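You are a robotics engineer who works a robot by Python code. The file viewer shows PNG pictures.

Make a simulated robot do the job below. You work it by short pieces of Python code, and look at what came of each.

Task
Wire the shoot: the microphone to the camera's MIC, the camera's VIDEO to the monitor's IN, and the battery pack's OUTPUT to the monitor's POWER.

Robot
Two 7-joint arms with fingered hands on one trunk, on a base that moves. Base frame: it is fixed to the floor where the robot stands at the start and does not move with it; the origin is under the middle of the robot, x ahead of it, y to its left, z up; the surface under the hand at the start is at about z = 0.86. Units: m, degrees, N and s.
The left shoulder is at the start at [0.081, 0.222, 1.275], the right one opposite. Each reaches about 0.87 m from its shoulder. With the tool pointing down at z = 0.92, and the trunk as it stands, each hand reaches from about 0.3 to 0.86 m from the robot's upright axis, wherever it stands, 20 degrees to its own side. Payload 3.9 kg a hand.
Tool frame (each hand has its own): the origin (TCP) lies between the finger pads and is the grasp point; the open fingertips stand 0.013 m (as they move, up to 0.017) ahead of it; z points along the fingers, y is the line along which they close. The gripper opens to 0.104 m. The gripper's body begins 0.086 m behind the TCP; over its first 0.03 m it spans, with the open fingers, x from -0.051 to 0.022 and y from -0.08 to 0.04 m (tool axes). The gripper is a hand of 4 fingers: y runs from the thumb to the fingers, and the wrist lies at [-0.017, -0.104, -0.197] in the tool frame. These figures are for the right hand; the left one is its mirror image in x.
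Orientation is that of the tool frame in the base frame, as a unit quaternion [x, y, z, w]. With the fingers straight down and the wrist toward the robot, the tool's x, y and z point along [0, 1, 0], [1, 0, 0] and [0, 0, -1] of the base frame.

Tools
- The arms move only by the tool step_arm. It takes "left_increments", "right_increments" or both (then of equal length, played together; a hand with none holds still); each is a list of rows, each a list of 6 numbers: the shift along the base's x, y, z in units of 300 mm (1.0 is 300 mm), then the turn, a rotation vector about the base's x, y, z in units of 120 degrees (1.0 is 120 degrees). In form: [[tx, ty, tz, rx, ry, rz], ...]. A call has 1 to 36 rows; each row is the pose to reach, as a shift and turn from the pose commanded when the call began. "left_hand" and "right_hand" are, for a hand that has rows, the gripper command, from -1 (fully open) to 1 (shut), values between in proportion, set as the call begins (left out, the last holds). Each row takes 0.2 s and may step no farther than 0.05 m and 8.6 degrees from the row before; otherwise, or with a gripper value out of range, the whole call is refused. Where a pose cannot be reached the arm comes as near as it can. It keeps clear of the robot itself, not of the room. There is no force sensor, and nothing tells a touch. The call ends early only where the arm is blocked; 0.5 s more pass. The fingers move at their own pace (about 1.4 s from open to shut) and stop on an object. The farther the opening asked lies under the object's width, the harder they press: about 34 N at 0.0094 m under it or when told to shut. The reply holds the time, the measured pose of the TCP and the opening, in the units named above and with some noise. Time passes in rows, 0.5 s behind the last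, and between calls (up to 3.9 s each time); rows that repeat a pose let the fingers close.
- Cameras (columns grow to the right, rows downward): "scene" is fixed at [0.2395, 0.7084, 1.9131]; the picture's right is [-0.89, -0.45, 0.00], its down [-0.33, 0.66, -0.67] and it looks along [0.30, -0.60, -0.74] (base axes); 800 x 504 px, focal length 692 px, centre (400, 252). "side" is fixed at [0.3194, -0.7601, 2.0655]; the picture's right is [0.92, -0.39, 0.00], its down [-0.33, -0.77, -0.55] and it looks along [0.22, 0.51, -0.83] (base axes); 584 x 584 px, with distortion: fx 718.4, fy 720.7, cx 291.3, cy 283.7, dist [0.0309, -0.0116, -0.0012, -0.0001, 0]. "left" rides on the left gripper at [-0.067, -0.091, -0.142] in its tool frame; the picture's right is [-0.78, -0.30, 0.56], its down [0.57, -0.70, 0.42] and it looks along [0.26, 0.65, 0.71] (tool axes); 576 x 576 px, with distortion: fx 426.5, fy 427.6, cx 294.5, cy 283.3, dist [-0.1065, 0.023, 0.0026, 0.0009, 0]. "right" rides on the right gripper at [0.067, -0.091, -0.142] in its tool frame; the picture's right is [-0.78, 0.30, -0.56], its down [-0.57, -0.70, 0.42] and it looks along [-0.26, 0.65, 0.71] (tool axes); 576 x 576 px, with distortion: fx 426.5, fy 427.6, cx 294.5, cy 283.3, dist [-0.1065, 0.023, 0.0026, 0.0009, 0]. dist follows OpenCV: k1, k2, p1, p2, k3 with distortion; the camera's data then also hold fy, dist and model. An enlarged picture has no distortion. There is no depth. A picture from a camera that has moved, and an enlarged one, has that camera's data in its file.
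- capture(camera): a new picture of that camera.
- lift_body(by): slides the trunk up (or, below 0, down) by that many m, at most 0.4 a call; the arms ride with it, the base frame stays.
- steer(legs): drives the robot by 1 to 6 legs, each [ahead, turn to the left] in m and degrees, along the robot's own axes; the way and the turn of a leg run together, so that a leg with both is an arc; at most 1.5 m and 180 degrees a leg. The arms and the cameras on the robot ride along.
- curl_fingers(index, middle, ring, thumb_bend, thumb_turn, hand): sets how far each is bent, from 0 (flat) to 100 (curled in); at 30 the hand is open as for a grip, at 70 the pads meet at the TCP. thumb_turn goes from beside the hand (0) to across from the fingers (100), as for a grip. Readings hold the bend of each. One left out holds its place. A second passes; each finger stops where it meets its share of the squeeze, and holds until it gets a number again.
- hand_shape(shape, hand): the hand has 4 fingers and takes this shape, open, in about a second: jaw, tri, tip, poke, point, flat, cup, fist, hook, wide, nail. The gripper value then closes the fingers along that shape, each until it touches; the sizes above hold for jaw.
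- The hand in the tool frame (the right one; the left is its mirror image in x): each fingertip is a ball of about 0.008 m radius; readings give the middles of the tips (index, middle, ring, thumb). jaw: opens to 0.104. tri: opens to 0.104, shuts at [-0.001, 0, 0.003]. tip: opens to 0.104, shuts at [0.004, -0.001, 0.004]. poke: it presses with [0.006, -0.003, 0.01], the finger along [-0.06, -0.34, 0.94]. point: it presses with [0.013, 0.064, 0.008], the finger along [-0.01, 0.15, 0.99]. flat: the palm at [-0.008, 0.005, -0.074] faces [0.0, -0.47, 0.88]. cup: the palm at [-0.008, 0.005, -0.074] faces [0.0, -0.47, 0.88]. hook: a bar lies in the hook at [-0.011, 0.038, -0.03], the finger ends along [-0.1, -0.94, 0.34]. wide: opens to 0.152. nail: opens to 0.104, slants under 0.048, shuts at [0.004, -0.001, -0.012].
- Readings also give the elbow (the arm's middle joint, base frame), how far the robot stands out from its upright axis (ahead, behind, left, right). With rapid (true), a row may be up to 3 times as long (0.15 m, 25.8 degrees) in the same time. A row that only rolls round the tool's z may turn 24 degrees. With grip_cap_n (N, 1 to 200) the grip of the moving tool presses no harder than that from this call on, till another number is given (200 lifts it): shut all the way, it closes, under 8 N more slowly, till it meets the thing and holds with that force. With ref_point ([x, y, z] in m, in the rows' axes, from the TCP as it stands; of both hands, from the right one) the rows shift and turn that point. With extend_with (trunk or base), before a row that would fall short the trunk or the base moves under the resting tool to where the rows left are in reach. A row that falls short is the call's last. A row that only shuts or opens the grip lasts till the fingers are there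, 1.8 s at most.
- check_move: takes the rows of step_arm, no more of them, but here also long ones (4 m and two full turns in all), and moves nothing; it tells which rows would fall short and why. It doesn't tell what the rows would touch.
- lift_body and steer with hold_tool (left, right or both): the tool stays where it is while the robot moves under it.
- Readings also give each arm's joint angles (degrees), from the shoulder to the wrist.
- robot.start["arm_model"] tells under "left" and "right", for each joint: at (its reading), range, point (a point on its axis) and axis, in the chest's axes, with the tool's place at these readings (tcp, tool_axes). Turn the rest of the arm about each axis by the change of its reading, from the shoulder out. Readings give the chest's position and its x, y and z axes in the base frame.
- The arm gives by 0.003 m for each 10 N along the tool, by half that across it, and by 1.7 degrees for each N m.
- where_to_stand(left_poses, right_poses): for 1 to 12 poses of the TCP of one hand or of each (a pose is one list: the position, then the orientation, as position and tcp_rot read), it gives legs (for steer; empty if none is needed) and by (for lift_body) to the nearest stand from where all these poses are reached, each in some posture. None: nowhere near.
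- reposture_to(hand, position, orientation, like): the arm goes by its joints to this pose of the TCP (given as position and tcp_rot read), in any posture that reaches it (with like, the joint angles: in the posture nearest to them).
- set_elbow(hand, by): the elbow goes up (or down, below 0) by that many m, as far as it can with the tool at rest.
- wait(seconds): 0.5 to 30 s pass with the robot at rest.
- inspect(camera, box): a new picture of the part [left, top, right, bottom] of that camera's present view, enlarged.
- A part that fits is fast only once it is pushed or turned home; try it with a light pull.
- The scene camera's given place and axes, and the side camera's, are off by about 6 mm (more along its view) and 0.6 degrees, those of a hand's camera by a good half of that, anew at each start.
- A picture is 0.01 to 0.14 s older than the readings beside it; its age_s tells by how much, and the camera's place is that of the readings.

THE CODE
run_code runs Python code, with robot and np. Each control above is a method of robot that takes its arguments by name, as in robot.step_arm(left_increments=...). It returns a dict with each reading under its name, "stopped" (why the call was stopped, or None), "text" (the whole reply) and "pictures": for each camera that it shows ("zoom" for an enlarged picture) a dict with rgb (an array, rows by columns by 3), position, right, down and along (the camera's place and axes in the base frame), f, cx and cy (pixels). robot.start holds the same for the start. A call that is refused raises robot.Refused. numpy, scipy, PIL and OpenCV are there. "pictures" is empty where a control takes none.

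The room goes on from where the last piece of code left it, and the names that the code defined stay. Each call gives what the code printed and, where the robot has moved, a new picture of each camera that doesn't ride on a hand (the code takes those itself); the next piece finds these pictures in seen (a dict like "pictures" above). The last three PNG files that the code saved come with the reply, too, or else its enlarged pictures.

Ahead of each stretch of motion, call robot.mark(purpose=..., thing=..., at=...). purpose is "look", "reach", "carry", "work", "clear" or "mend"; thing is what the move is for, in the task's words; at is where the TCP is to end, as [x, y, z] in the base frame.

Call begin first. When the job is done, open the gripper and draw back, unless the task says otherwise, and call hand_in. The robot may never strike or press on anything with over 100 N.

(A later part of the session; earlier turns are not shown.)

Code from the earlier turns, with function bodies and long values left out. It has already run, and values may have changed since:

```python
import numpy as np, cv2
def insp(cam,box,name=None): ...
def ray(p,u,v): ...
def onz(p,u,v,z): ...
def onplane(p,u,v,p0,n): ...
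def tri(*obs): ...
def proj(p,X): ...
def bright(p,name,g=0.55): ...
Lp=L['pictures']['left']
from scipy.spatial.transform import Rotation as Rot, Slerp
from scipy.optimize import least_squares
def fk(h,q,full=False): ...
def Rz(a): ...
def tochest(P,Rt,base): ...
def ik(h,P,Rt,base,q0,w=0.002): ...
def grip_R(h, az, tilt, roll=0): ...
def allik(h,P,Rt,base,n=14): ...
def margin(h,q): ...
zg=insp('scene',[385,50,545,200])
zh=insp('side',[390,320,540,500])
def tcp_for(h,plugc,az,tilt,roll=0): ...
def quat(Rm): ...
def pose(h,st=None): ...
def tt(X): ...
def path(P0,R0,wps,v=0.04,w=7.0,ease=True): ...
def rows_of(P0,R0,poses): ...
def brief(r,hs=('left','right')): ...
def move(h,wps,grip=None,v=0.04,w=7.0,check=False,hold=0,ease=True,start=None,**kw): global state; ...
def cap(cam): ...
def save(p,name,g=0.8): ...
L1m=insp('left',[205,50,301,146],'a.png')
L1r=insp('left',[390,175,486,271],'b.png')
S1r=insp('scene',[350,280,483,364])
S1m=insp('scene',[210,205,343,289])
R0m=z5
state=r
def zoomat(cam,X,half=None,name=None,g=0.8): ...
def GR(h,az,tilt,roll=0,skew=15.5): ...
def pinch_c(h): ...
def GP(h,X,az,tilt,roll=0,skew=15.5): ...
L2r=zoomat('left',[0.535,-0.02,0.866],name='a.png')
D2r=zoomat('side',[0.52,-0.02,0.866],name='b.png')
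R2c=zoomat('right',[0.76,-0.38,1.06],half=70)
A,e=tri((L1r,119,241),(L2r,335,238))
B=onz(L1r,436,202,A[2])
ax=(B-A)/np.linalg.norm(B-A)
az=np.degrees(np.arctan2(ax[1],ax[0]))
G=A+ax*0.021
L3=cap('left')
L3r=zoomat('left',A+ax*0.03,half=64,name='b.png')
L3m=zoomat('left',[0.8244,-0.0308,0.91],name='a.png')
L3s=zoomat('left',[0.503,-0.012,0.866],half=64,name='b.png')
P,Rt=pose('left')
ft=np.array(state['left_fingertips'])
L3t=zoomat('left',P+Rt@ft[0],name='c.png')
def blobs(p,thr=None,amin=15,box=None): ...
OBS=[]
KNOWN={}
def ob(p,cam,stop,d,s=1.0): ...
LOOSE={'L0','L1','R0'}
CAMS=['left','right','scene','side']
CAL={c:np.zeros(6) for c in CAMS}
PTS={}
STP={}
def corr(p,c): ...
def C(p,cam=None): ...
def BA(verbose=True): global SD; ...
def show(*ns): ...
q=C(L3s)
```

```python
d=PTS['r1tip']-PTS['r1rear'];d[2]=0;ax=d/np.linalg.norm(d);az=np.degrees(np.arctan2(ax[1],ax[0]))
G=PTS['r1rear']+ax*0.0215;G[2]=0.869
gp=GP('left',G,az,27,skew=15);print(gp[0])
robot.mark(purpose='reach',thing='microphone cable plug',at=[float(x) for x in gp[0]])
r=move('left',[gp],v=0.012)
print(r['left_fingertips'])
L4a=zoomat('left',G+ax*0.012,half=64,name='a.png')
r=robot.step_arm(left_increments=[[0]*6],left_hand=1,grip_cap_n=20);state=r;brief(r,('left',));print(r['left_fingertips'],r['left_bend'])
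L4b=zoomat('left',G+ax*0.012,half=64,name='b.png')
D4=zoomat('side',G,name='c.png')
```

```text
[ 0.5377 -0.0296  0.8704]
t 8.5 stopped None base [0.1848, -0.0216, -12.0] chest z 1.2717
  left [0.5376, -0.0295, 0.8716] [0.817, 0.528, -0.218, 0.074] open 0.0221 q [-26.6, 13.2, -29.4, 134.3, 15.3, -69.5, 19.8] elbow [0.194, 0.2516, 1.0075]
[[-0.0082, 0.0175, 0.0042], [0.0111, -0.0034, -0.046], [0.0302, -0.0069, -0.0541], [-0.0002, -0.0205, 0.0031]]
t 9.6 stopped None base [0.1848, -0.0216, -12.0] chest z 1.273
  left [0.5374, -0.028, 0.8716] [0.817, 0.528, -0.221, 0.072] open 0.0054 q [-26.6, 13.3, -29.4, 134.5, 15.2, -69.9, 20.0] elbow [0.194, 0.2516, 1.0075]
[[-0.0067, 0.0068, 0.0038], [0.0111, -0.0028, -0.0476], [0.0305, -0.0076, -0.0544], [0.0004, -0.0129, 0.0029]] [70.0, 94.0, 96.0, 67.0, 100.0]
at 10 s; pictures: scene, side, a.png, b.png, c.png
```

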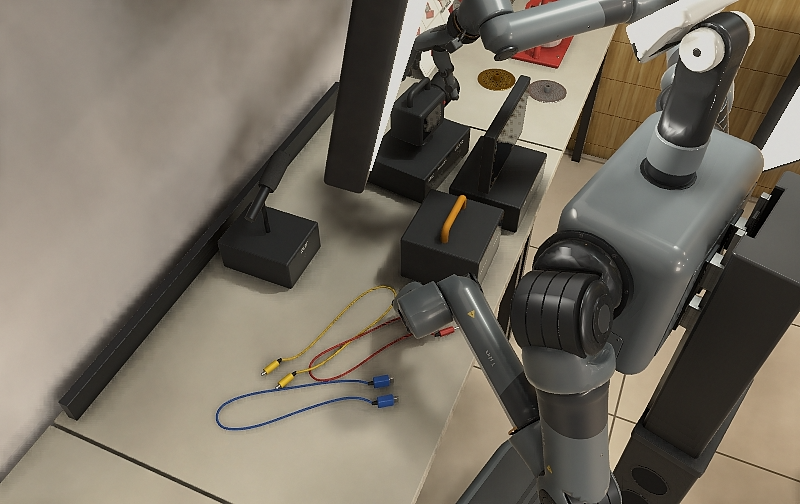

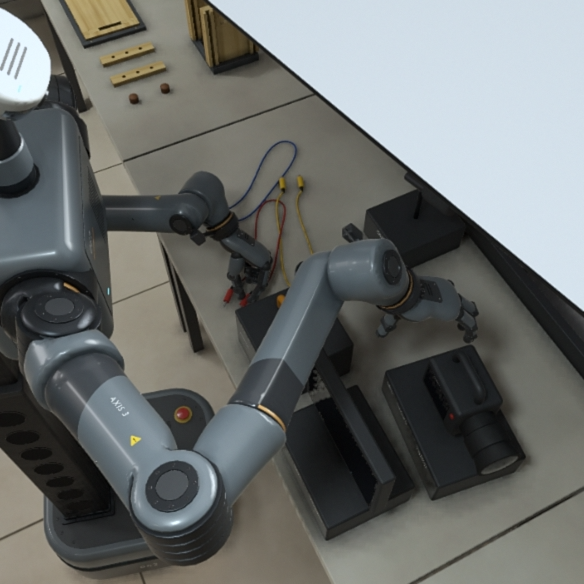

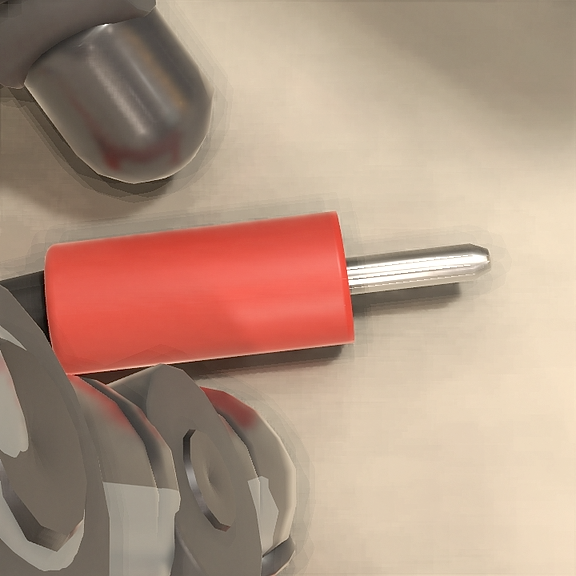

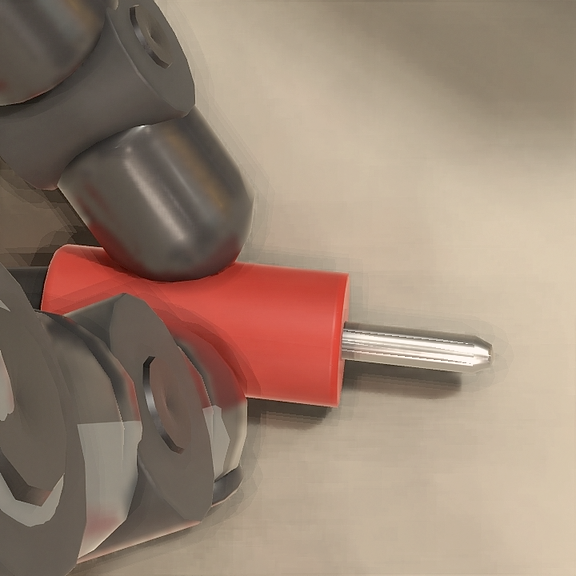

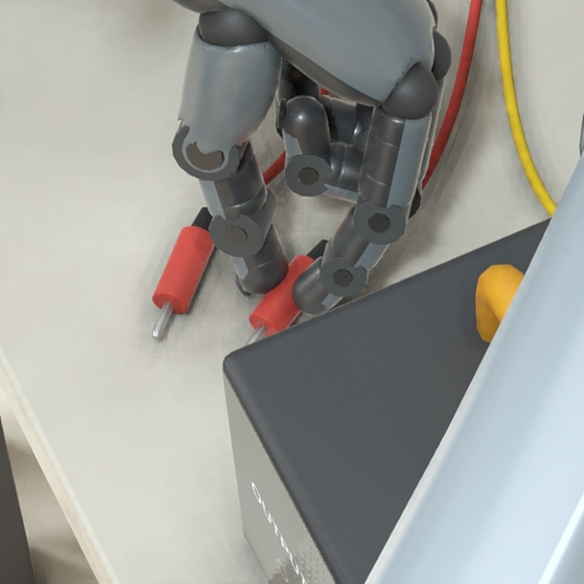

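```python
ob(L4a,'left','L4a',{'r1tip':(490,259)},1.5)
Pa,Ra=L4a['pose'];ob(L4a,'left','L4a',{'tipL4a':(136,107)},4);KNOWN['tipL4a']=(Pa+Ra@np.array([-0.0082,0.0175,0.0042]),'L4a')
Pb,Rb=L4b['pose'];ftb=np.array(state['left_fingertips'])
ob(L4b,'left','L4b',{'tipL4b':(174,205)},4);KNOWN['tipL4b']=(Pb+Rb@ftb[0],'L4b')
print('pred side idx',proj(C(D4),Pb+Rb@ftb[0]),'thumb',proj(C(D4),Pb+Rb@ftb[3]),Pb+Rb@ftb[0],Pb+Rb@ftb[3])
print('pred tips',proj(C(L4a),KNOWN['tipL4a'][0]),proj(C(L4b),KNOWN['tipL4b'][0]))
ob(D4,'side','D',{'r2tip':(158,337)},1.5)
L4m=zoomat('left',[0.8244,-0.0308,0.91],name='a.png');print(blobs(L4m,150))
L4s=zoomat('left',[0.503,-0.012,0.866],half=70,name='b.png')
S4=zoomat('scene',[0.52,-0.02,0.866],name='c.png')
BA();show('r1tip','r2tip','mic')
```

```text
pred side idx [316.61   292.7753] thumb [257.9512 272.9855] [ 0.5401 -0.0378  0.8704] [ 0.5252 -0.0231  0.8703]
pred tips [155.1811 127.1651] [165.2577 232.0636]
[(np.float64(56.5), np.float64(25.8), 804, 119, 56), (np.float64(70.1), np.float64(34.4), 1507, 152, 75), (np.float64(536.4), np.float64(76.0), 13549, 118, 227), (np.float64(83.8), np.float64(133.5), 2176, 86, 91), (np.float64(37.7), np.float64(181.8), 2644, 71, 95), (np.float64(134.0), np.float64(338.8), 707, 51, 47), (np.float64(493.5), np.float64(526.3), 18444, 244, 149)]
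left [-2.   2.5 -0. ] [0.27 0.11 0.04] sd [0.5 0.7 1.7]
right [-0.3 -0.2  0. ] [ 0.02 -0.02  0.  ] sd [2.2 2.2 2.6]
scene [  0.3   0.6 -13.8] [ 0.26 -0.05 -0.14] sd [4.4 4.5 3.9]
side [-1.   0.5 -7.2] [ 0.01 -0.09  0.03] sd [4.6 4.6 7.5]
rms 1.0001991042801999 worst [('L3', 'tipL3', [-0.3, -4.9]), ('L4a', 'tipL4a', [4.6, 1.4]), ('L4b', 'tipL4b', [-2.4, 2.9]), ('S', 'r2rear', [0.2, 1.5])]
r1tip [ 0.515  -0.0561  0.8673] sd mm [0.7 0.6 1.6]
r2tip [ 0.4851 -0.0306  0.8679] sd mm [0.7 0.6 1.6]
mic [ 0.8231 -0.0306  0.9013] sd mm [1.4 1.  1.9]
at 10 s; pictures: a.png, b.png, c.png
```

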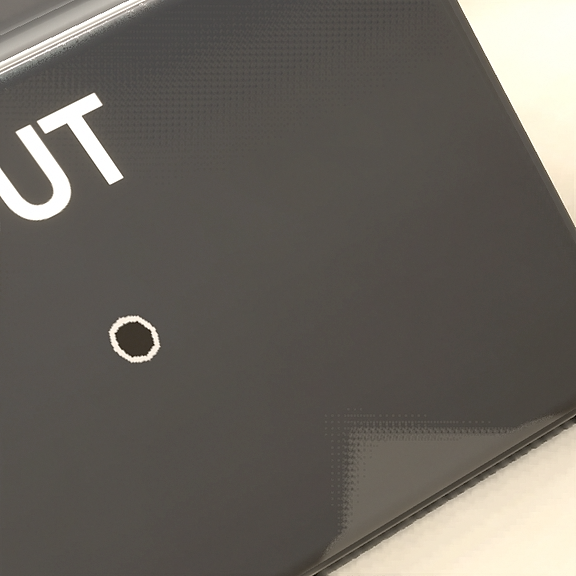

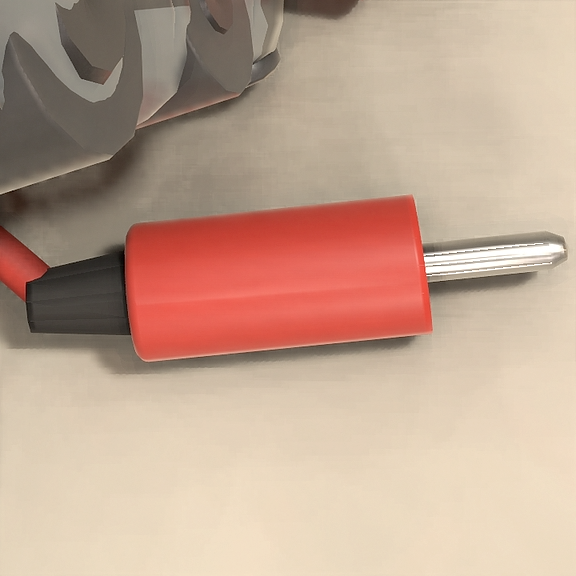

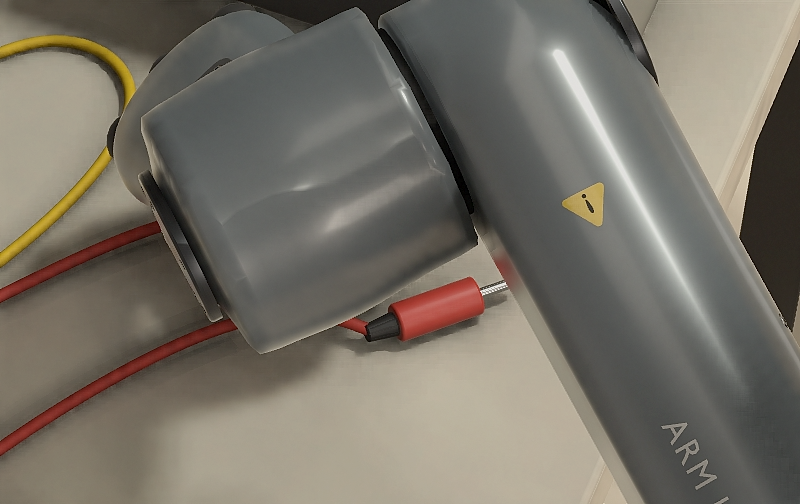

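```python
OBS[:]=[o for o in OBS if o[3] not in('tipL4a','tipL4b')]
ob(L4m,'left','L4b',{'mT':(83.8,133.5),'mic':(134.5,339)})
ob(L4s,'left','L4b',{'r2rear':(28,306),'r2tip':(567,247)},1.5)
BA();show('r1tip','r2tip','r2rear','mic')
a=C(L4b,'left');b=C(D4,'side')
print('front',tri((a,345,340),(b,262,325)));print('rear',tri((a,48,305),(b,306,263)));print('index',tri((a,174,205),(b,312,298)))
print('reading',Pb+Rb@ftb[0],Pb+Rb@ftb[3])
D4b=insp('side',[228,272,268,312]);bright(D4b,'a.png',0.7)
L4c=zoomat('left',Pb,name='b.png',g=0.7)
```

```text
left [-1.9  1.2  0.6] [0.33 0.05 0.07] sd [0.5 0.6 1.7]
right [ 0.1 -0.7  0.3] [0.05 0.02 0.03] sd [2.2 2.2 2.6]
scene [ -0.1   0.2 -11.2] [ 0.3  -0.06 -0.12] sd [4.4 4.5 3.7]
side [-0.7  0.7 -7.8] [ 0.03 -0.04 -0.01] sd [4.6 4.6 7.6]
rms 0.47254078750366024 worst [('L4b', 'r2rear', [1.7, -0.1]), ('S', 'r2rear', [-0.0, 1.5]), ('D', 'r2tip', [-1.2, 0.3]), ('L3', 'r2rear', [-1.2, 0.2])]
r1tip [ 0.5162 -0.0568  0.8683] sd mm [0.7 0.6 1.6]
r2tip [ 0.4864 -0.0314  0.8688] sd mm [0.8 0.5 1.6]
r2rear [0.5193 0.0082 0.8692] sd mm [0.8 0.6 1.5]
mic [ 0.8235 -0.031   0.9027] sd mm [1.3 1.  1.8]
front (array([ 0.5198, -0.0415,  0.8702]), [0.0002, 0.0002])
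rear (array([ 0.5421, -0.0248,  0.8709]), [0.0007, 0.0007])
index (array([ 0.5389, -0.0397,  0.8735]), [0.0012, 0.0012])
reading [ 0.5401 -0.0378  0.8704] [ 0.5252 -0.0231  0.8703]
at 10 s; pictures: a.png, b.png
```

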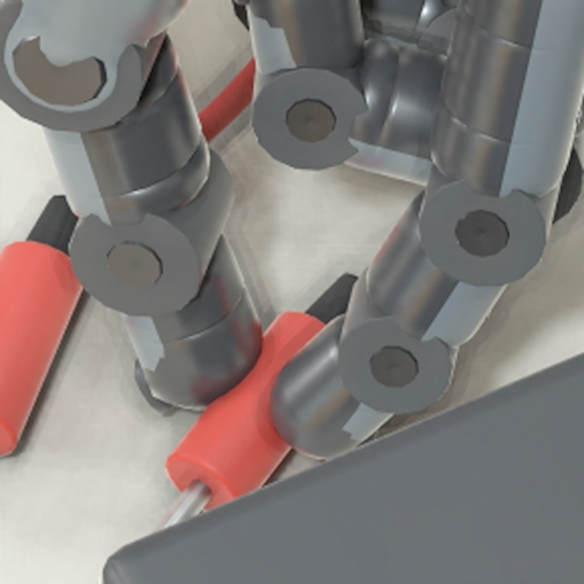

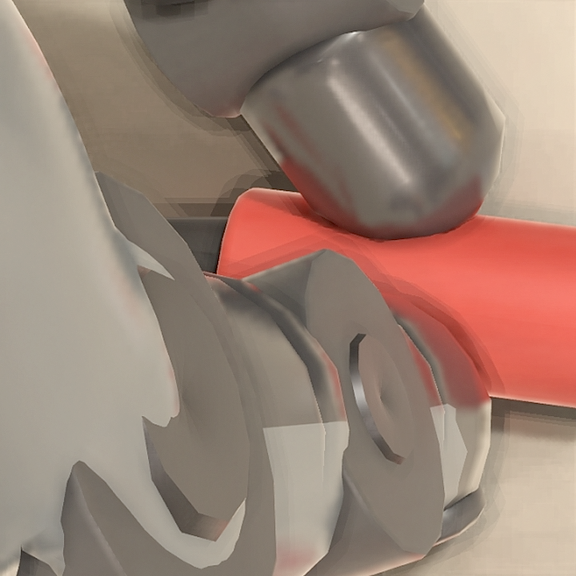

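```python
robot.mark(purpose='carry',thing='microphone cable plug',at=[0.79,-0.034,0.90])
P,Rt=pose('left')
r=move('left',[(P+[0.002,0.003,0.025],Rt)],v=0.009)
print(r['left_fingertips'],r['left_bend'])
def tipview(h,name=None,g=0.8):
    box=[262,313,390,441] if h=='left' else [199,313,327,441]
    z=insp(h,box);z['cam']=h;z['pose']=pose(h)
    if name: bright(z,name,g)
    return z
print(L4b['cx'],L4b['cy'],L4b['f'])
L5=tipview('left','a.png');print(L5['cx'],L5['cy'],L5['f'])
P,Rt=pose('left')
D5=zoomat('side',P,name='b.png')
```

```text
t 11.3 stopped None base [0.1848, -0.0216, -12.0] chest z 1.2734
  left [0.5377, -0.0256, 0.8946] [0.817, 0.528, -0.22, 0.072] open 0.004 q [-25.8, 13.4, -28.9, 137.9, 15.5, -73.8, 21.2] elbow [0.199, 0.2548, 1.0054]
[[-0.0071, 0.0088, 0.0039], [0.0113, -0.0033, -0.0538], [0.0297, -0.0052, -0.0614], [0.0, -0.0098, 0.0032]] [69.0, 98.0, 100.0, 68.0, 100.0]
105.4 -60.1 1890.3
146.1 -131.2 1886.3
at 11 s; pictures: scene, side, a.png, b.png
```

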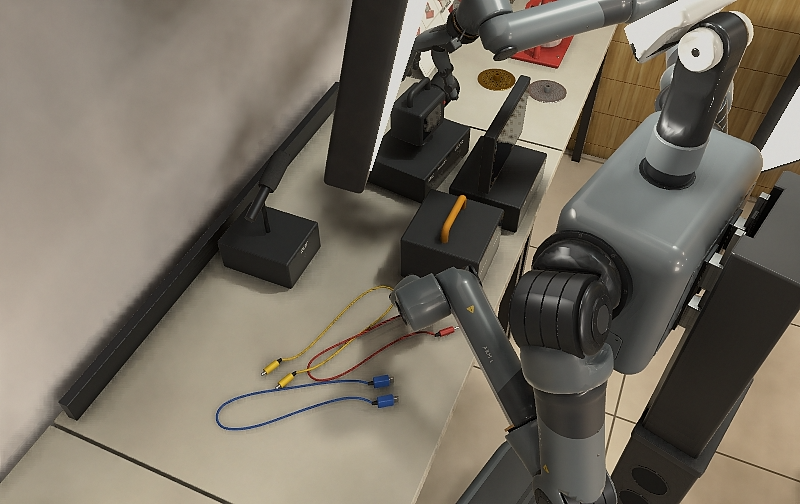

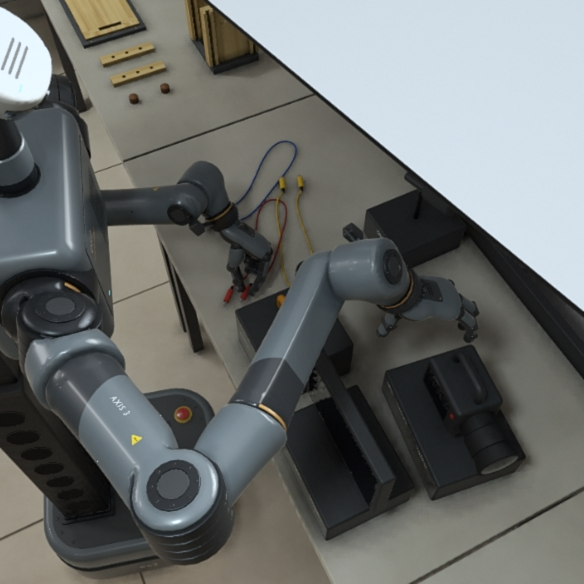

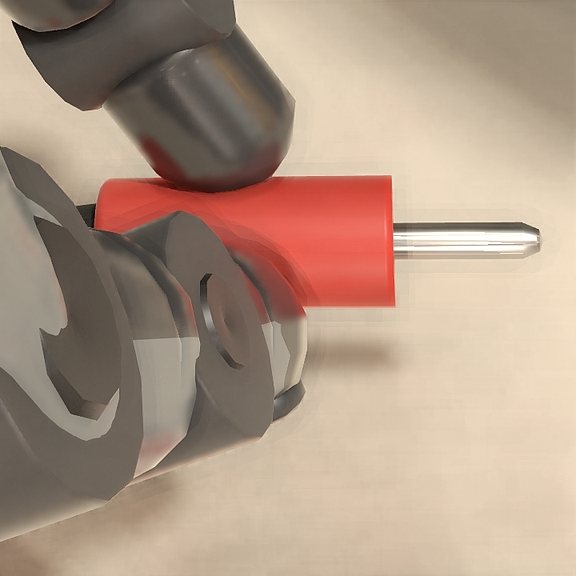

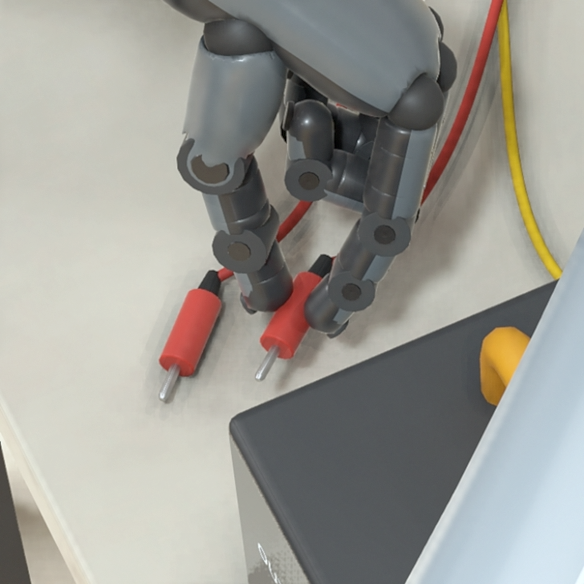

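```python
a=C(L5,'left');b=C(D5,'side');P,Rt=pose('left')
tp,e1=tri((a,541,238),(b,259,378));fr,e2=tri((a,393,241),(b,277,347))
o,d1=ray(a,541,238);_,d2=ray(a,98,243);na=np.cross(d1,d2);o,d1=ray(b,259,378);_,d2=ray(b,326,261);nb=np.cross(d1,d2)
axw=np.cross(na,nb);axw/=np.linalg.norm(axw);axw*=np.sign(axw@(tp-fr))
print(tp,e1,fr,e2,'axis',axw,np.degrees(np.arctan2(axw[1],axw[0])),np.degrees(np.arcsin(axw[2])))
T_t=Rt.T@(tp-P);A_t=Rt.T@axw;print('tool',T_t,A_t,'pinch on axis',T_t-A_t*0.03)
def plug_pose(h,T_t,A_t,tip,az,roll=0,pitch=0,up_t=None):
    """tool pose that puts the plug's tip at tip, its axis along az; roll 0 = closing line level"""
    cl=np.array([-0.3 if h=='left' else 0.3,0.95,0]) if up_t is None else None
    if up_t is None:
        u=np.cross(A_t,cl);u/=np.linalg.norm(u);u*=np.sign(-u[2])
    else:
        u=up_t-A_t*(up_t@A_t);u/=np.linalg.norm(u)
    Ft=np.c_[A_t,np.cross(u,A_t),u]
    Fw=Rz(az)@Rot.from_euler('y',-pitch,degrees=True).as_matrix()@Rot.from_euler('x',roll,degrees=True).as_matrix()
    Rt=Fw@Ft.T;return np.array(tip,float)-Rt@T_t,Rt
def curbase(): return tuple(state['robot x, y, heading'])+(state['chest position'][2],)
def sim(h,wps,every=3):
    P0,R0=pose(h);q=np.array(state[h+'_joint angles']);b=curbase();ps=path(P0,R0,wps)
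    for i,(p,r_) in enumerate(ps):
        q,e=ik(h,p,r_,b,q)
        if i%every==0 or i==len(ps)-1:
            pts=fk(h,q,True)[2];W=pts@Rz(b[2]).T+[b[0],b[1],b[3]]
            print(i,np.round(q).astype(int),round(e,4),'elbow',np.round(W[3],2),'wrist',np.round(W[5],2))
m=C(L1m,'left');print('mic yaw',[np.degrees(np.arctan2(*(onz(m,*p2,z)-onz(m,*p1,z))[1::-1]))+90 for p1,p2,z in [((45,300),(452,62),0.933),((150,571),(503,347),0.861)]])
S=PTS['mic'];n5=np.array([np.cos(np.radians(5)),np.sin(np.radians(5)),0])
wp=[plug_pose('left',T_t,A_t,[0.61,-0.035,0.935],-90,-5),plug_pose('left',T_t,A_t,[0.70,-0.035,0.93],-35,-30),plug_pose('left',T_t,A_t,S-n5*0.06+[0,0,0.005],5,-45)]
sim('left',wp);move('left',wp,check=True)
bright(R2c,'a.png',0.6)
```

```text
[ 0.5146 -0.0499  0.8916] [0.0001, 0.0001] [ 0.5246 -0.0406  0.8908] [0.0003, 0.0003] axis [-0.7309 -0.6823  0.0168] -136.96920716030925 0.9603384358643633
tool [-0.0269 -0.0098  0.0177] [-0.827 -0.361  0.431] pinch on axis [-0.0021  0.001   0.0048]
mic yaw [np.float64(4.2899317369022185), np.float64(3.329180486411886)]
0 [-27  12 -29 138  13 -74  23] 0.0 elbow [0.2  0.25 1.01] wrist [0.51 0.1  1.08]
3 [-26   4 -30 139  -4 -79  39] 0.0 elbow [0.2 0.2 1. ] wrist [0.51 0.09 1.11]
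6 [-22  -4 -32 134 -21 -85  55] 0.0 elbow [0.21 0.16 1.  ] wrist [0.51 0.06 1.13]
9 [-16 -14 -28 127 -28 -92  69] 0.0 elbow [0.23 0.11 1.  ] wrist [0.54 0.04 1.14]
12 [  -9  -21  -22  120  -31 -100   84] 0.0 elbow [0.27 0.07 1.01] wrist [0.58 0.03 1.15]
15 [   1  -21  -16  113  -27 -109  105] 0.0 elbow [0.31 0.07 1.01] wrist [0.62 0.02 1.15]
18 [   5  -21  -12  109  -21 -108  126] 0.0 elbow [0.33 0.06 1.01] wrist [0.64 0.01 1.14]
21 [   8  -21   -9  104  -16 -104  146] 0.0 elbow [0.34 0.06 1.01] wrist [0.66 0.01 1.12]
22 [   9  -21   -9  104  -16 -104  149] 0.0 elbow [0.34 0.06 1.01] wrist [0.67 0.01 1.12]
23 rows: every row is in reach
left fingertips at the last pose, as now bent (base frame): [[0.734, -0.031, 0.903], [0.697, -0.016, 0.95], [0.68, -0.024, 0.957], [0.737, -0.045, 0.919]]
at 11 s; pictures: scene, side, a.png
```

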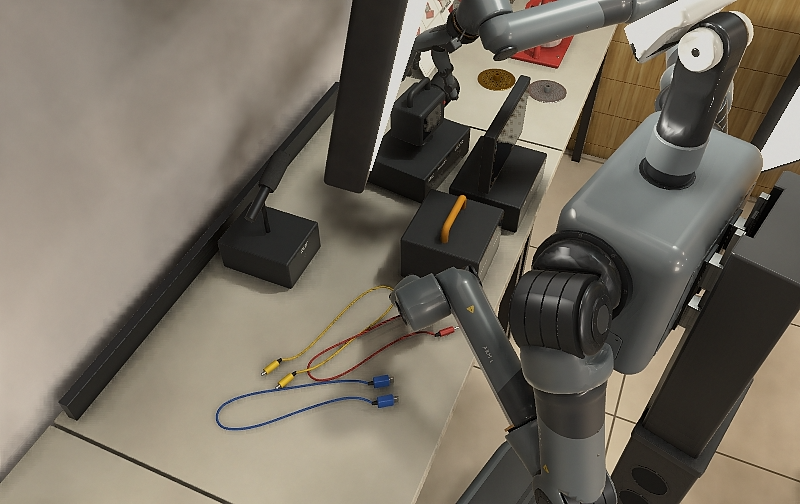

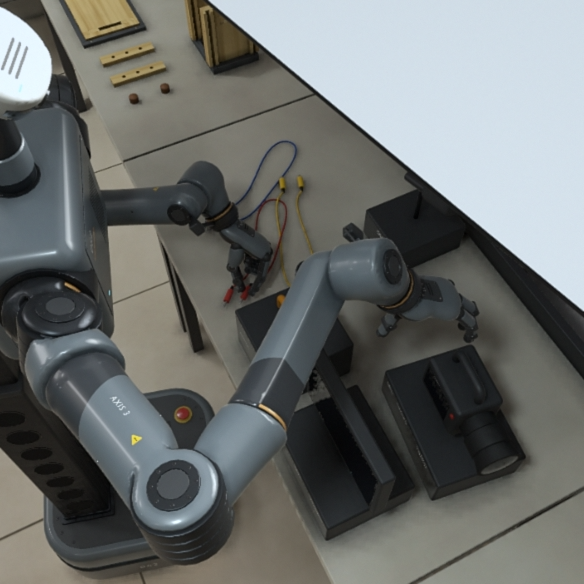

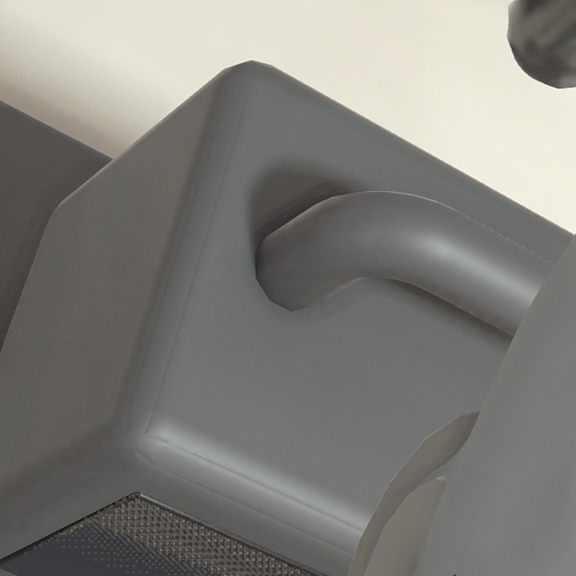

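```python
zg['cam']='scene';zh['cam']='side'
post1,e=tri((C(R2c),297,265),(C(zg),215,186),(C(zh),265,124));print(post1,e)
post2,e=tri((C(zg),274,126),(C(zh),335,260));print(post2,e)
print('bar',tri((C(R2c),440,243),(C(zg),226,141),(C(zh),288,118)))
def move2(lw,rw,lg=None,rg=None,v=0.04,w=7.0,check=False,**kw):
    global state
    Pl,Rl=pose('left');Pr,Rr=pose('right');pl=path(Pl,Rl,lw,v,w);pr=path(Pr,Rr,rw,v,w)
    n=max(len(pl),len(pr));pl+=[pl[-1]]*(n-len(pl));pr+=[pr[-1]]*(n-len(pr))
    a=dict(left_increments=rows_of(Pl,Rl,pl),right_increments=rows_of(Pr,Rr,pr))
    if check: r=robot.check_move(**a);print(n,r['text']);return r
    if lg is not None:a['left_hand']=float(lg)
    if rg is not None:a['right_hand']=float(rg)
    r=robot.step_arm(**a,**kw);state=r;brief(r);return r
Hc=np.array([0.7625,-0.415,1.07])
wp=[plug_pose('left',T_t,A_t,[0.61,-0.035,0.935],-90,-5),plug_pose('left',T_t,A_t,[0.70,-0.035,0.93],-35,-25),plug_pose('left',T_t,A_t,S-n5*0.05+[0,0,0.003],4,-38)]
Rh=grip_R('right',85.5,0)
rw=[(Hc+Rh[:,0]*0.011+[0,0,0.055],Rh)]
c=move2(wp,rw,check=True)
if 'every row is in reach' in c['text']:
    robot.mark(purpose='carry',thing='microphone cable plug',at=[float(x) for x in wp[-1][0]])
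    r=move2(wp,rw,rg=-0.1)
    L6=cap('left');save(L6,'a.png');L6t=tipview('left','b.png')
    D6=zoomat('side',S-n5*0.03,name='c.png')
```

```text
[ 0.7654 -0.3809  1.0583] [0.0011, 0.0007, 0.0007]
[ 0.7593 -0.4555  1.0583] [0.0008, 0.0008]
bar (array([ 0.7644, -0.3923,  1.0848]), [0.0004, 0.0005, 0.0002])
23 every row is in reach
left fingertips at the last pose, as now bent (base frame): [[0.744, -0.029, 0.902], [0.708, -0.019, 0.951], [0.69, -0.028, 0.957], [0.747, -0.045, 0.916]]
right fingertips at the last pose, as now bent (base frame): [[0.823, -0.396, 1.122], [0.822, -0.419, 1.121], [0.82, -0.443, 1.125], [0.703, -0.399, 1.124]]
t 16.3 stopped None base [0.1848, -0.0216, -12.0] chest z 1.2736
  left [0.7401, -0.0366, 0.911] [-0.287, 0.886, -0.329, 0.158] open 0.0 q [16.0, 3.5, -24.9, 103.2, 6.3, -108.9, 170.9] elbow [0.4054, 0.1603, 1.0025]
  right [0.7628, -0.4028, 1.1251] [0.734, 0.679, 0.001, 0.001] open 0.0569 q [74.5, 80.7, -72.3, 109.1, 71.1, -55.4, 46.1] elbow [0.3225, -0.5226, 1.3305]
at 16 s; pictures: scene, side, a.png, b.png, c.png
```

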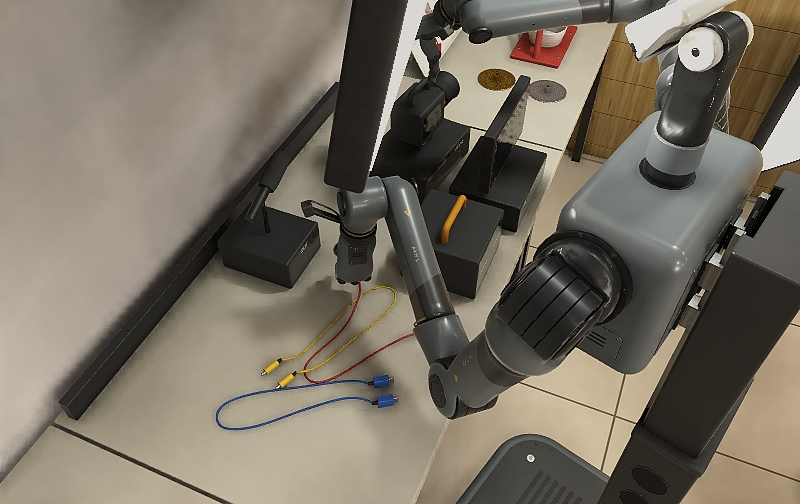

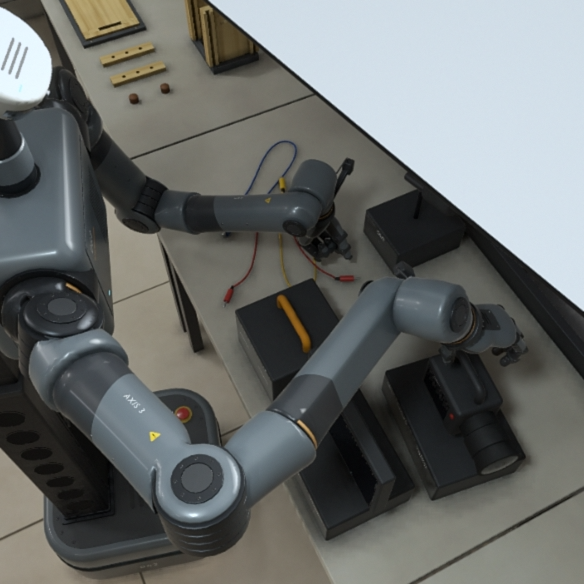

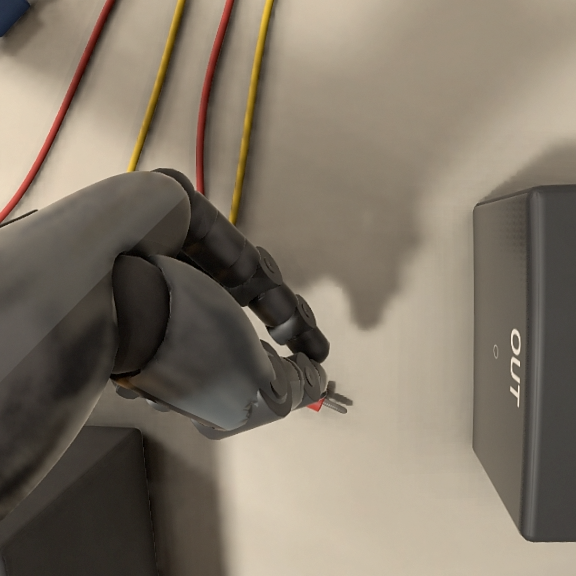

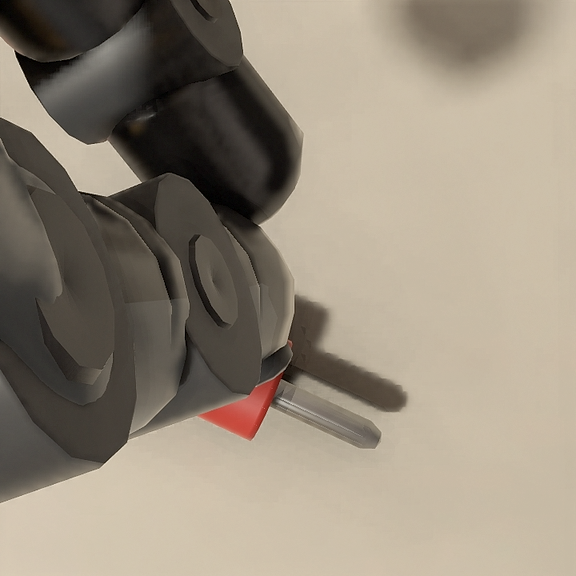

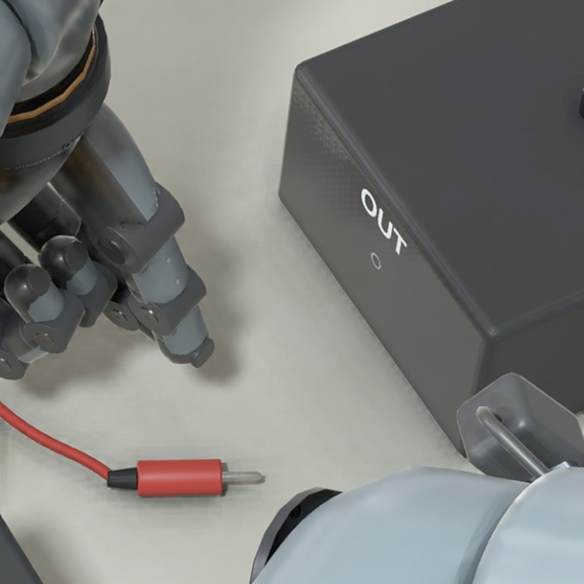

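```python
L6m=zoomat('left',PTS['mic']+[0,0,0.012],name='a.png');print(blobs(L6m,130));print(blobs(D6,150,10,box=[340,170,430,290]))
R6=cap('right');save(R6,'b.png')
S6=zoomat('scene',[0.71,0.18,0.866],name='c.png')
```

```text
[(np.float64(349.1), np.float64(148.8), 4131, 58, 149), (np.float64(232.0), np.float64(201.2), 611, 27, 80), (np.float64(490.3), np.float64(265.4), 160, 4, 88), (np.float64(346.3), np.float64(299.8), 3629, 57, 153), (np.float64(355.1), np.float64(441.6), 2528, 56, 128)]
[(np.float64(369.0), np.float64(203.0), 155, 15, 28), (np.float64(384.7), np.float64(225.3), 140, 14, 29), (np.float64(399.3), np.float64(241.9), 96, 13, 26)]
at 16 s; pictures: a.png, b.png, c.png
```

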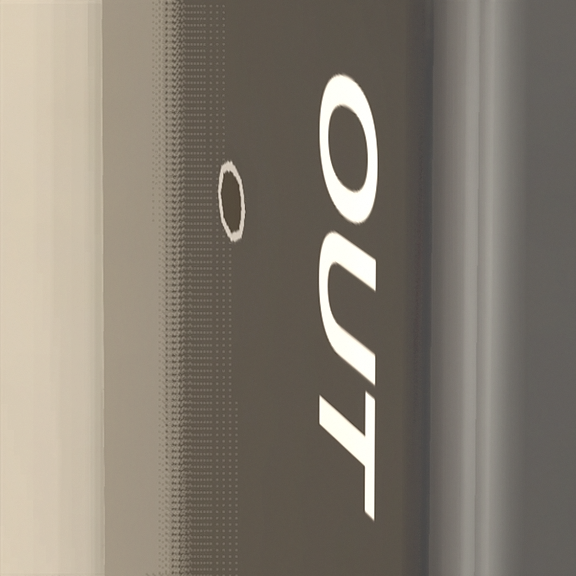

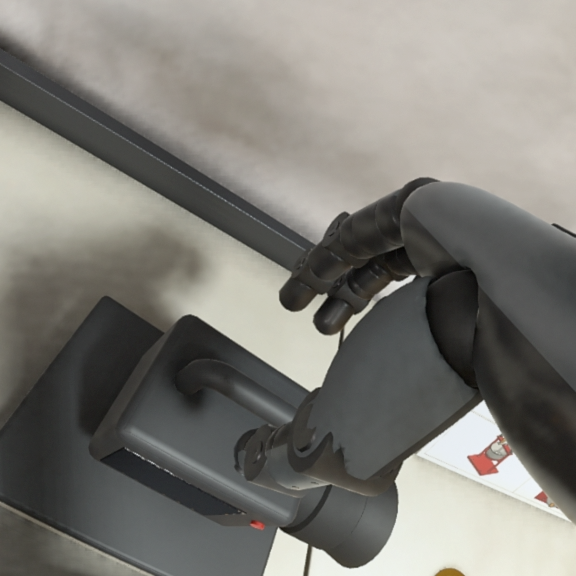

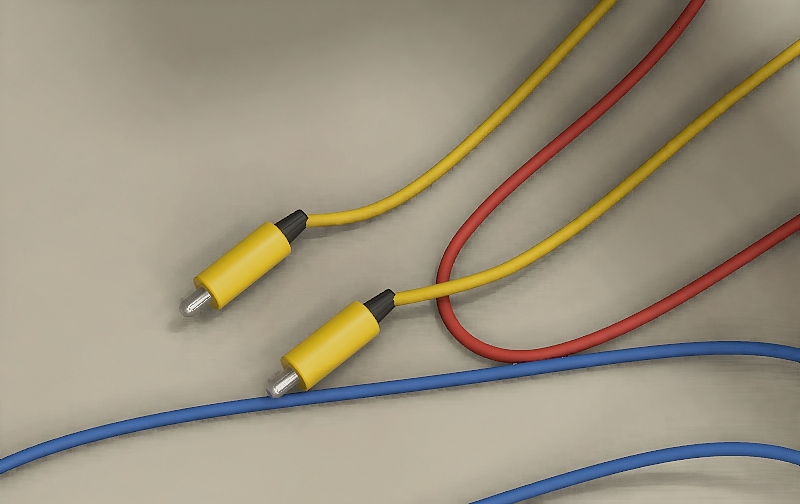

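```python
ob(L6m,'left','L6',{'mO':(349.1,148.8),'mU':(346.3,299.8),'mT':(355.1,441.6),'mic':(231.8,201.3)},1.5)
ob(D6,'side','D',{'mO':(369,203),'mU':(384.7,225.3),'mT':(399.3,241.9),'mic':(376,261.3)})
ob(L6t,'left','L6',{'r1tipB':(379,439)},1.5);ob(D6,'side','D',{'r1tipB':(265,478)},1.5)
BA();show('mic','mO','mT','r1tipB','r2tip','r1tip')
B=PTS['r1tipB'];A=onz(C(D6),108,479,B[2]);print(A,np.linalg.norm(B-A),np.degrees(np.arctan2(*(B-A)[1::-1])))
m=C(L6m);print('yaw',np.degrees(np.arctan2(*(onz(m,104,570,0.861)-onz(m,102,5,0.861))[1::-1]))+90, onz(m,103,288,0.860))
base=curbase()
for az_,t,sk in [(-22,20,20),(4,20,20),(4,10,20)]:
    s=allik('left',[0.77,-0.05,0.89],GR('left',az_,t,0,sk),base,10);s.sort(key=lambda q:-margin('left',q))
    print(az_,t,[np.round(q).astype(int).tolist() for q in s[:6]])
```

```text
left [-2.1  1.2 -1. ] [ 0.18  0.04 -0.1 ] sd [0.4 0.6 1.2]
right [-0.4 -1.1 -0.6] [ 0.08 -0.07  0.01] sd [2.1 2.2 2.6]
scene [ -0.1   0.2 -12.8] [ 0.29 -0.07 -0.36] sd [4.4 4.5 3.4]
side [-0.3  1.3 -4.1] [ 0.12 -0.13 -0.19] sd [4.6 4.6 3.4]
rms 0.5559216854238228 worst [('D', 'r1tipB', [-2.5, 0.2]), ('L3', 'tipL3', [0.5, -2.0]), ('L4b', 'r2rear', [1.7, 0.0]), ('S', 'r2rear', [-0.0, 1.4])]
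mic [ 0.8227 -0.0293  0.9031] sd mm [0.4 0.5 1.3]
mO [ 0.8225 -0.0201  0.9242] sd mm [0.4 0.5 1.3]
mT [ 0.8239 -0.0394  0.9254] sd mm [0.4 0.5 1.3]
r1tipB [ 0.7612 -0.0738  0.869 ] sd mm [0.3 0.6 1.3]
r2tip [ 0.4855 -0.0306  0.8703] sd mm [0.4 0.4 1.2]
r1tip [ 0.5153 -0.0558  0.8697] sd mm [0.4 0.5 1.3]
[ 0.714  -0.0541  0.869 ] 0.05118752569217129 -22.688957714880157
yaw 3.912667049619216 [ 0.8263 -0.0489  0.86  ]
-22 20 [[91, 26, -112, 71, -99, 79, -8], [91, 26, -112, 71, -99, 79, -7], [85, 28, -103, 71, -107, 85, -9], [58, 28, -63, 75, -145, 105, -22], [20, -20, -3, 89, 127, 102, -74], [20, -20, -3, 89, 127, 101, -74]]
4 20 [[95, 15, -126, 54, -71, 81, 2], [73, 21, -82, 55, -116, 102, 1], [66, 21, -70, 56, -128, 107, -2], [59, 18, -55, 58, -145, 113, -7], [36, -19, -11, 57, -35, -113, 155], [36, -19, -11, 57, -35, -113, 155]]
4 10 [[77, 18, -88, 44, -103, 101, -9], [75, 18, -84, 44, -108, 103, -10], [80, 21, -98, 69, 89, -98, -167], [63, 16, -57, 47, -136, 113, -15]]
at 16 s; pictures: none, as the robot has not moved
```

```python
ax=(B-A)/np.linalg.norm(B-A);az=np.degrees(np.arctan2(ax[1],ax[0]));G=A+ax*0.0215
robot.mark(purpose='mend',thing='microphone cable plug',at=[float(x) for x in G])
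Rg=GR('left',az,18,0,15)
wp=[(np.array([G[0]-0.005,G[1]+0.002,0.925]),Rg)]
move('left',wp,check=True)
r=move('left',wp,grip=0.3)
r=robot.hand_shape(shape='nail',hand='left');state=r;brief(r,('left',));print(r['left_fingertips'],r['left_bend'])
P,Rt=pose('left')
r=move('left',[(P+[0.004,-0.002,-0.025],Rt)],grip=0.54,v=0.005)
print(r['left_fingertips'],r['left_bend'])
L7=cap('left');save(L7,'a.png');L7t=tipview('left','b.png');D7=zoomat('side',G+[0,0,0.03],name='c.png')
```

```text
9 rows: left hand would fall short: row 7, 8, 9 (row 7: the arm would meet the robot's body; short by 0.005 m and 8.0 degrees; another posture of the arm reaches the last pose; with extend_with the robot looks for a place from which the rows are in reach)
left fingertips at the last pose, as now bent (base frame): [[0.738, -0.057, 0.922], [0.705, -0.058, 0.968], [0.684, -0.058, 0.97], [0.729, -0.069, 0.922]]
t 17.8 stopped None base [0.1848, -0.0216, -12.0] chest z 1.2733
  left [0.7336, -0.053, 0.9196] [-0.058, 0.975, -0.149, 0.155] open 0.0325 q [20.8, -6.6, -28.9, 90.0, -20.7, -115.4, 141.4] elbow [0.4077, 0.1046, 1.015]
t 18.7 stopped None base [0.1848, -0.0216, -12.0] chest z 1.2733
  left [0.7334, -0.0532, 0.9196] [-0.06, 0.974, -0.15, 0.157] open 0.0987 q [20.8, -6.6, -28.9, 90.1, -20.6, -115.4, 141.6] elbow [0.4059, 0.1041, 1.0139]
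[[-0.0121, 0.0572, 0.0032], [0.0108, -0.0028, -0.0466], [0.0298, -0.007, -0.0537], [0.0004, -0.0583, 0.0012]] [32.0, 93.0, 95.0, 30.0, 98.0]
t 20.6 stopped None base [0.1848, -0.0216, -12.0] chest z 1.2738
  left [0.7375, -0.0544, 0.8951] [-0.06, 0.974, -0.15, 0.157] open 0.0265 q [22.5, -0.2, -34.2, 88.4, -11.3, -113.5, 148.7] elbow [0.4255, 0.1314, 1.012]
[[-0.0088, 0.0185, -0.012], [0.0108, -0.0028, -0.0466], [0.0298, -0.007, -0.0537], [-0.0002, -0.0214, -0.0137]] [72.0, 93.0, 95.0, 50.0, 100.0]
at 21 s; pictures: scene, side, a.png, b.png, c.png
```

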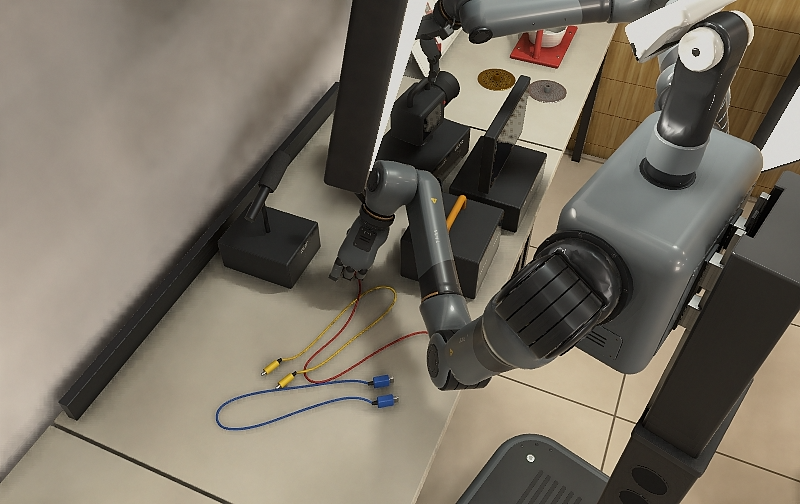

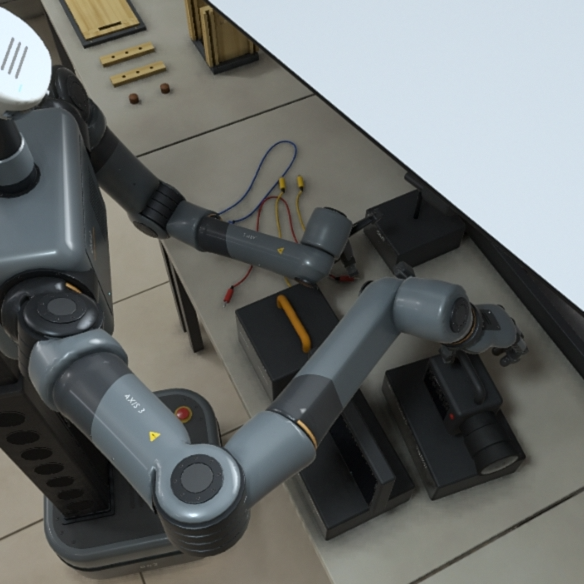

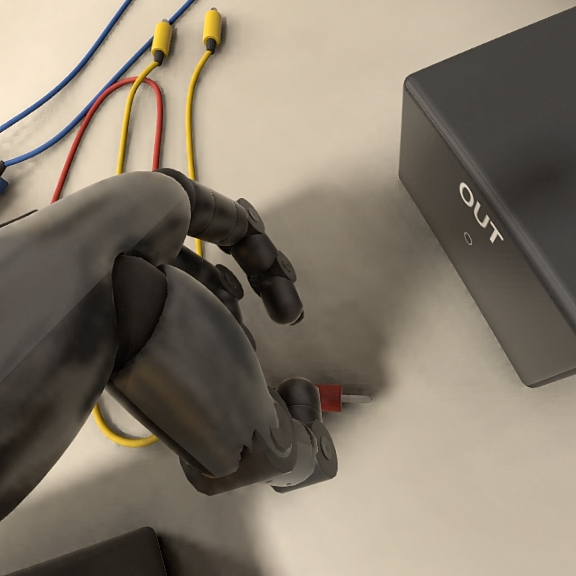

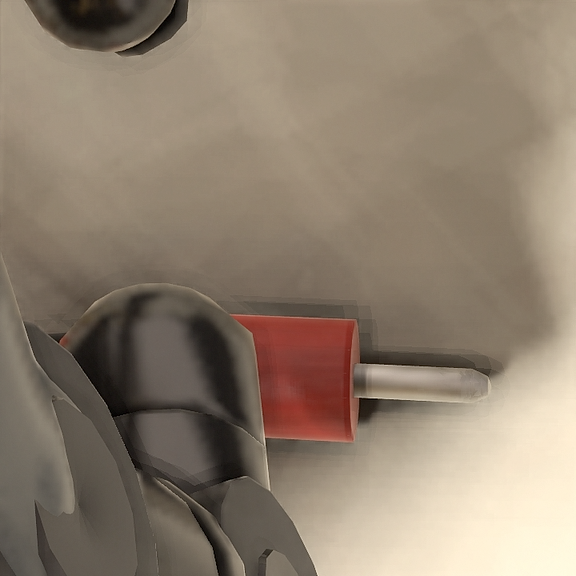

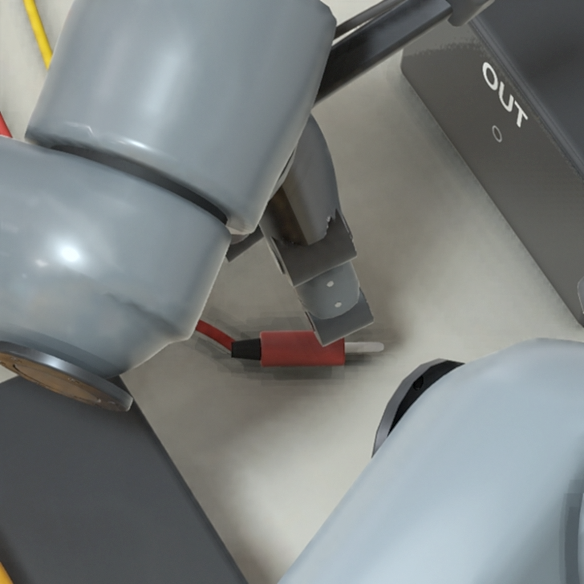

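```python
P,Rt=pose('left')
S7=zoomat('scene',P+[0,0,0.02],half=45,name='a.png',g=0.55)
z=insp('left',[220,240,370,500]);bright(z,'b.png',0.55)
def world_pts(h,q,b):
    pts=fk(h,q,True)[2];return pts@Rz(b[2]).T+[b[0],b[1],b[3]]
def scan(h,Pp,Rm,b,n=12,top=8):
    s=allik(h,Pp,Rm,b,n);s.sort(key=lambda q:-margin(h,q))
    for q in s[:top]: print('   ',np.round(q).astype(int),'m',int(margin(h,q)),'elbow',np.round(world_pts(h,q,b)[3],2),'wrist',np.round(world_pts(h,q,b)[5],2))
b=curbase()
for h in ('left','right'):
    for az_,Pp in[(-22,[0.74,-0.06,0.86]),(4,[0.80,-0.03,0.895])]:
        print(h,az_);scan(h,Pp,GR(h,az_,18,0,18),b)
```

```text
left -22
    [  76   26  -95   72 -117   90   -9] m 24 elbow [0.6  0.15 1.23] wrist [ 0.66 -0.14  1.05]
    [  76   26  -94   72 -118   91   -9] m 24 elbow [0.6  0.15 1.22] wrist [ 0.66 -0.14  1.05]
    [  57   25  -67   75 -144  104  -20] m 10 elbow [0.57 0.18 1.14] wrist [ 0.66 -0.14  1.05]
    [ 21  -6 -18  87 145 109 -63] m 6 elbow [0.41 0.11 1.01] wrist [ 0.66 -0.14  1.05]
    [  17  -20  -20   71  -46 -100  129] m 3 elbow [0.37 0.05 1.02] wrist [ 0.66 -0.14  1.05]
    [ 15 -20  -8  89 127 100 -72] m 2 elbow [0.37 0.06 1.02] wrist [ 0.66 -0.14  1.05]
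    [  17  -20  -19   71  -47 -100  128] m 2 elbow [0.37 0.05 1.02] wrist [ 0.66 -0.14  1.05]
    [ 17 -21 -18  71 -48 -99 128] m 2 elbow [0.37 0.05 1.03] wrist [ 0.66 -0.14  1.05]
left 4
    [  82   22 -100   49  -98   93   -5] m 22 elbow [0.6  0.12 1.25] wrist [ 0.76 -0.14  1.09]
    [  78   22  -92   49 -106   96   -6] m 18 elbow [0.6  0.13 1.23] wrist [ 0.76 -0.14  1.09]
    [  76   22  -86   49 -112   99   -7] m 16 elbow [0.6  0.13 1.22] wrist [ 0.76 -0.14  1.09]
    [  69   22  -73   51 -125  104   -9] m 10 elbow [0.59 0.14 1.2 ] wrist [ 0.76 -0.14  1.09]
    [  98   13 -137   49  -60   77   -8] m 9 elbow [0.59 0.07 1.3 ] wrist [ 0.76 -0.14  1.09]
    [  98   13 -138   50  -59   77   -8] m 8 elbow [0.59 0.07 1.3 ] wrist [ 0.76 -0.14  1.09]
    [  70   24  -85   72   67 -104 -167] m 5 elbow [0.59 0.15 1.19] wrist [ 0.76 -0.14  1.09]
    [  42  -21    2   50  -45 -108  147] m 2 elbow [0.46 0.02 1.08] wrist [ 0.76 -0.14  1.09]
right -22
right 4
    [  83  -21 -108   25   81  -88  165] m 2 elbow [ 0.47 -0.12  1.2 ] wrist [0.75 0.07 1.09]
    [  83  -21 -108   25   81  -88  165] m 2 elbow [ 0.47 -0.12  1.2 ] wrist [0.75 0.07 1.09]
    [  83  -21 -108   25   81  -88  165] m 2 elbow [ 0.47 -0.12  1.2 ] wrist [0.75 0.07 1.09]
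    [  83  -21 -108   25   81  -88  165] m 2 elbow [ 0.47 -0.12  1.2 ] wrist [0.75 0.07 1.09]
    [  83  -21 -108   25   81  -88  165] m 2 elbow [ 0.47 -0.12  1.2 ] wrist [0.75 0.07 1.09]
at 21 s; pictures: a.png, b.png
```

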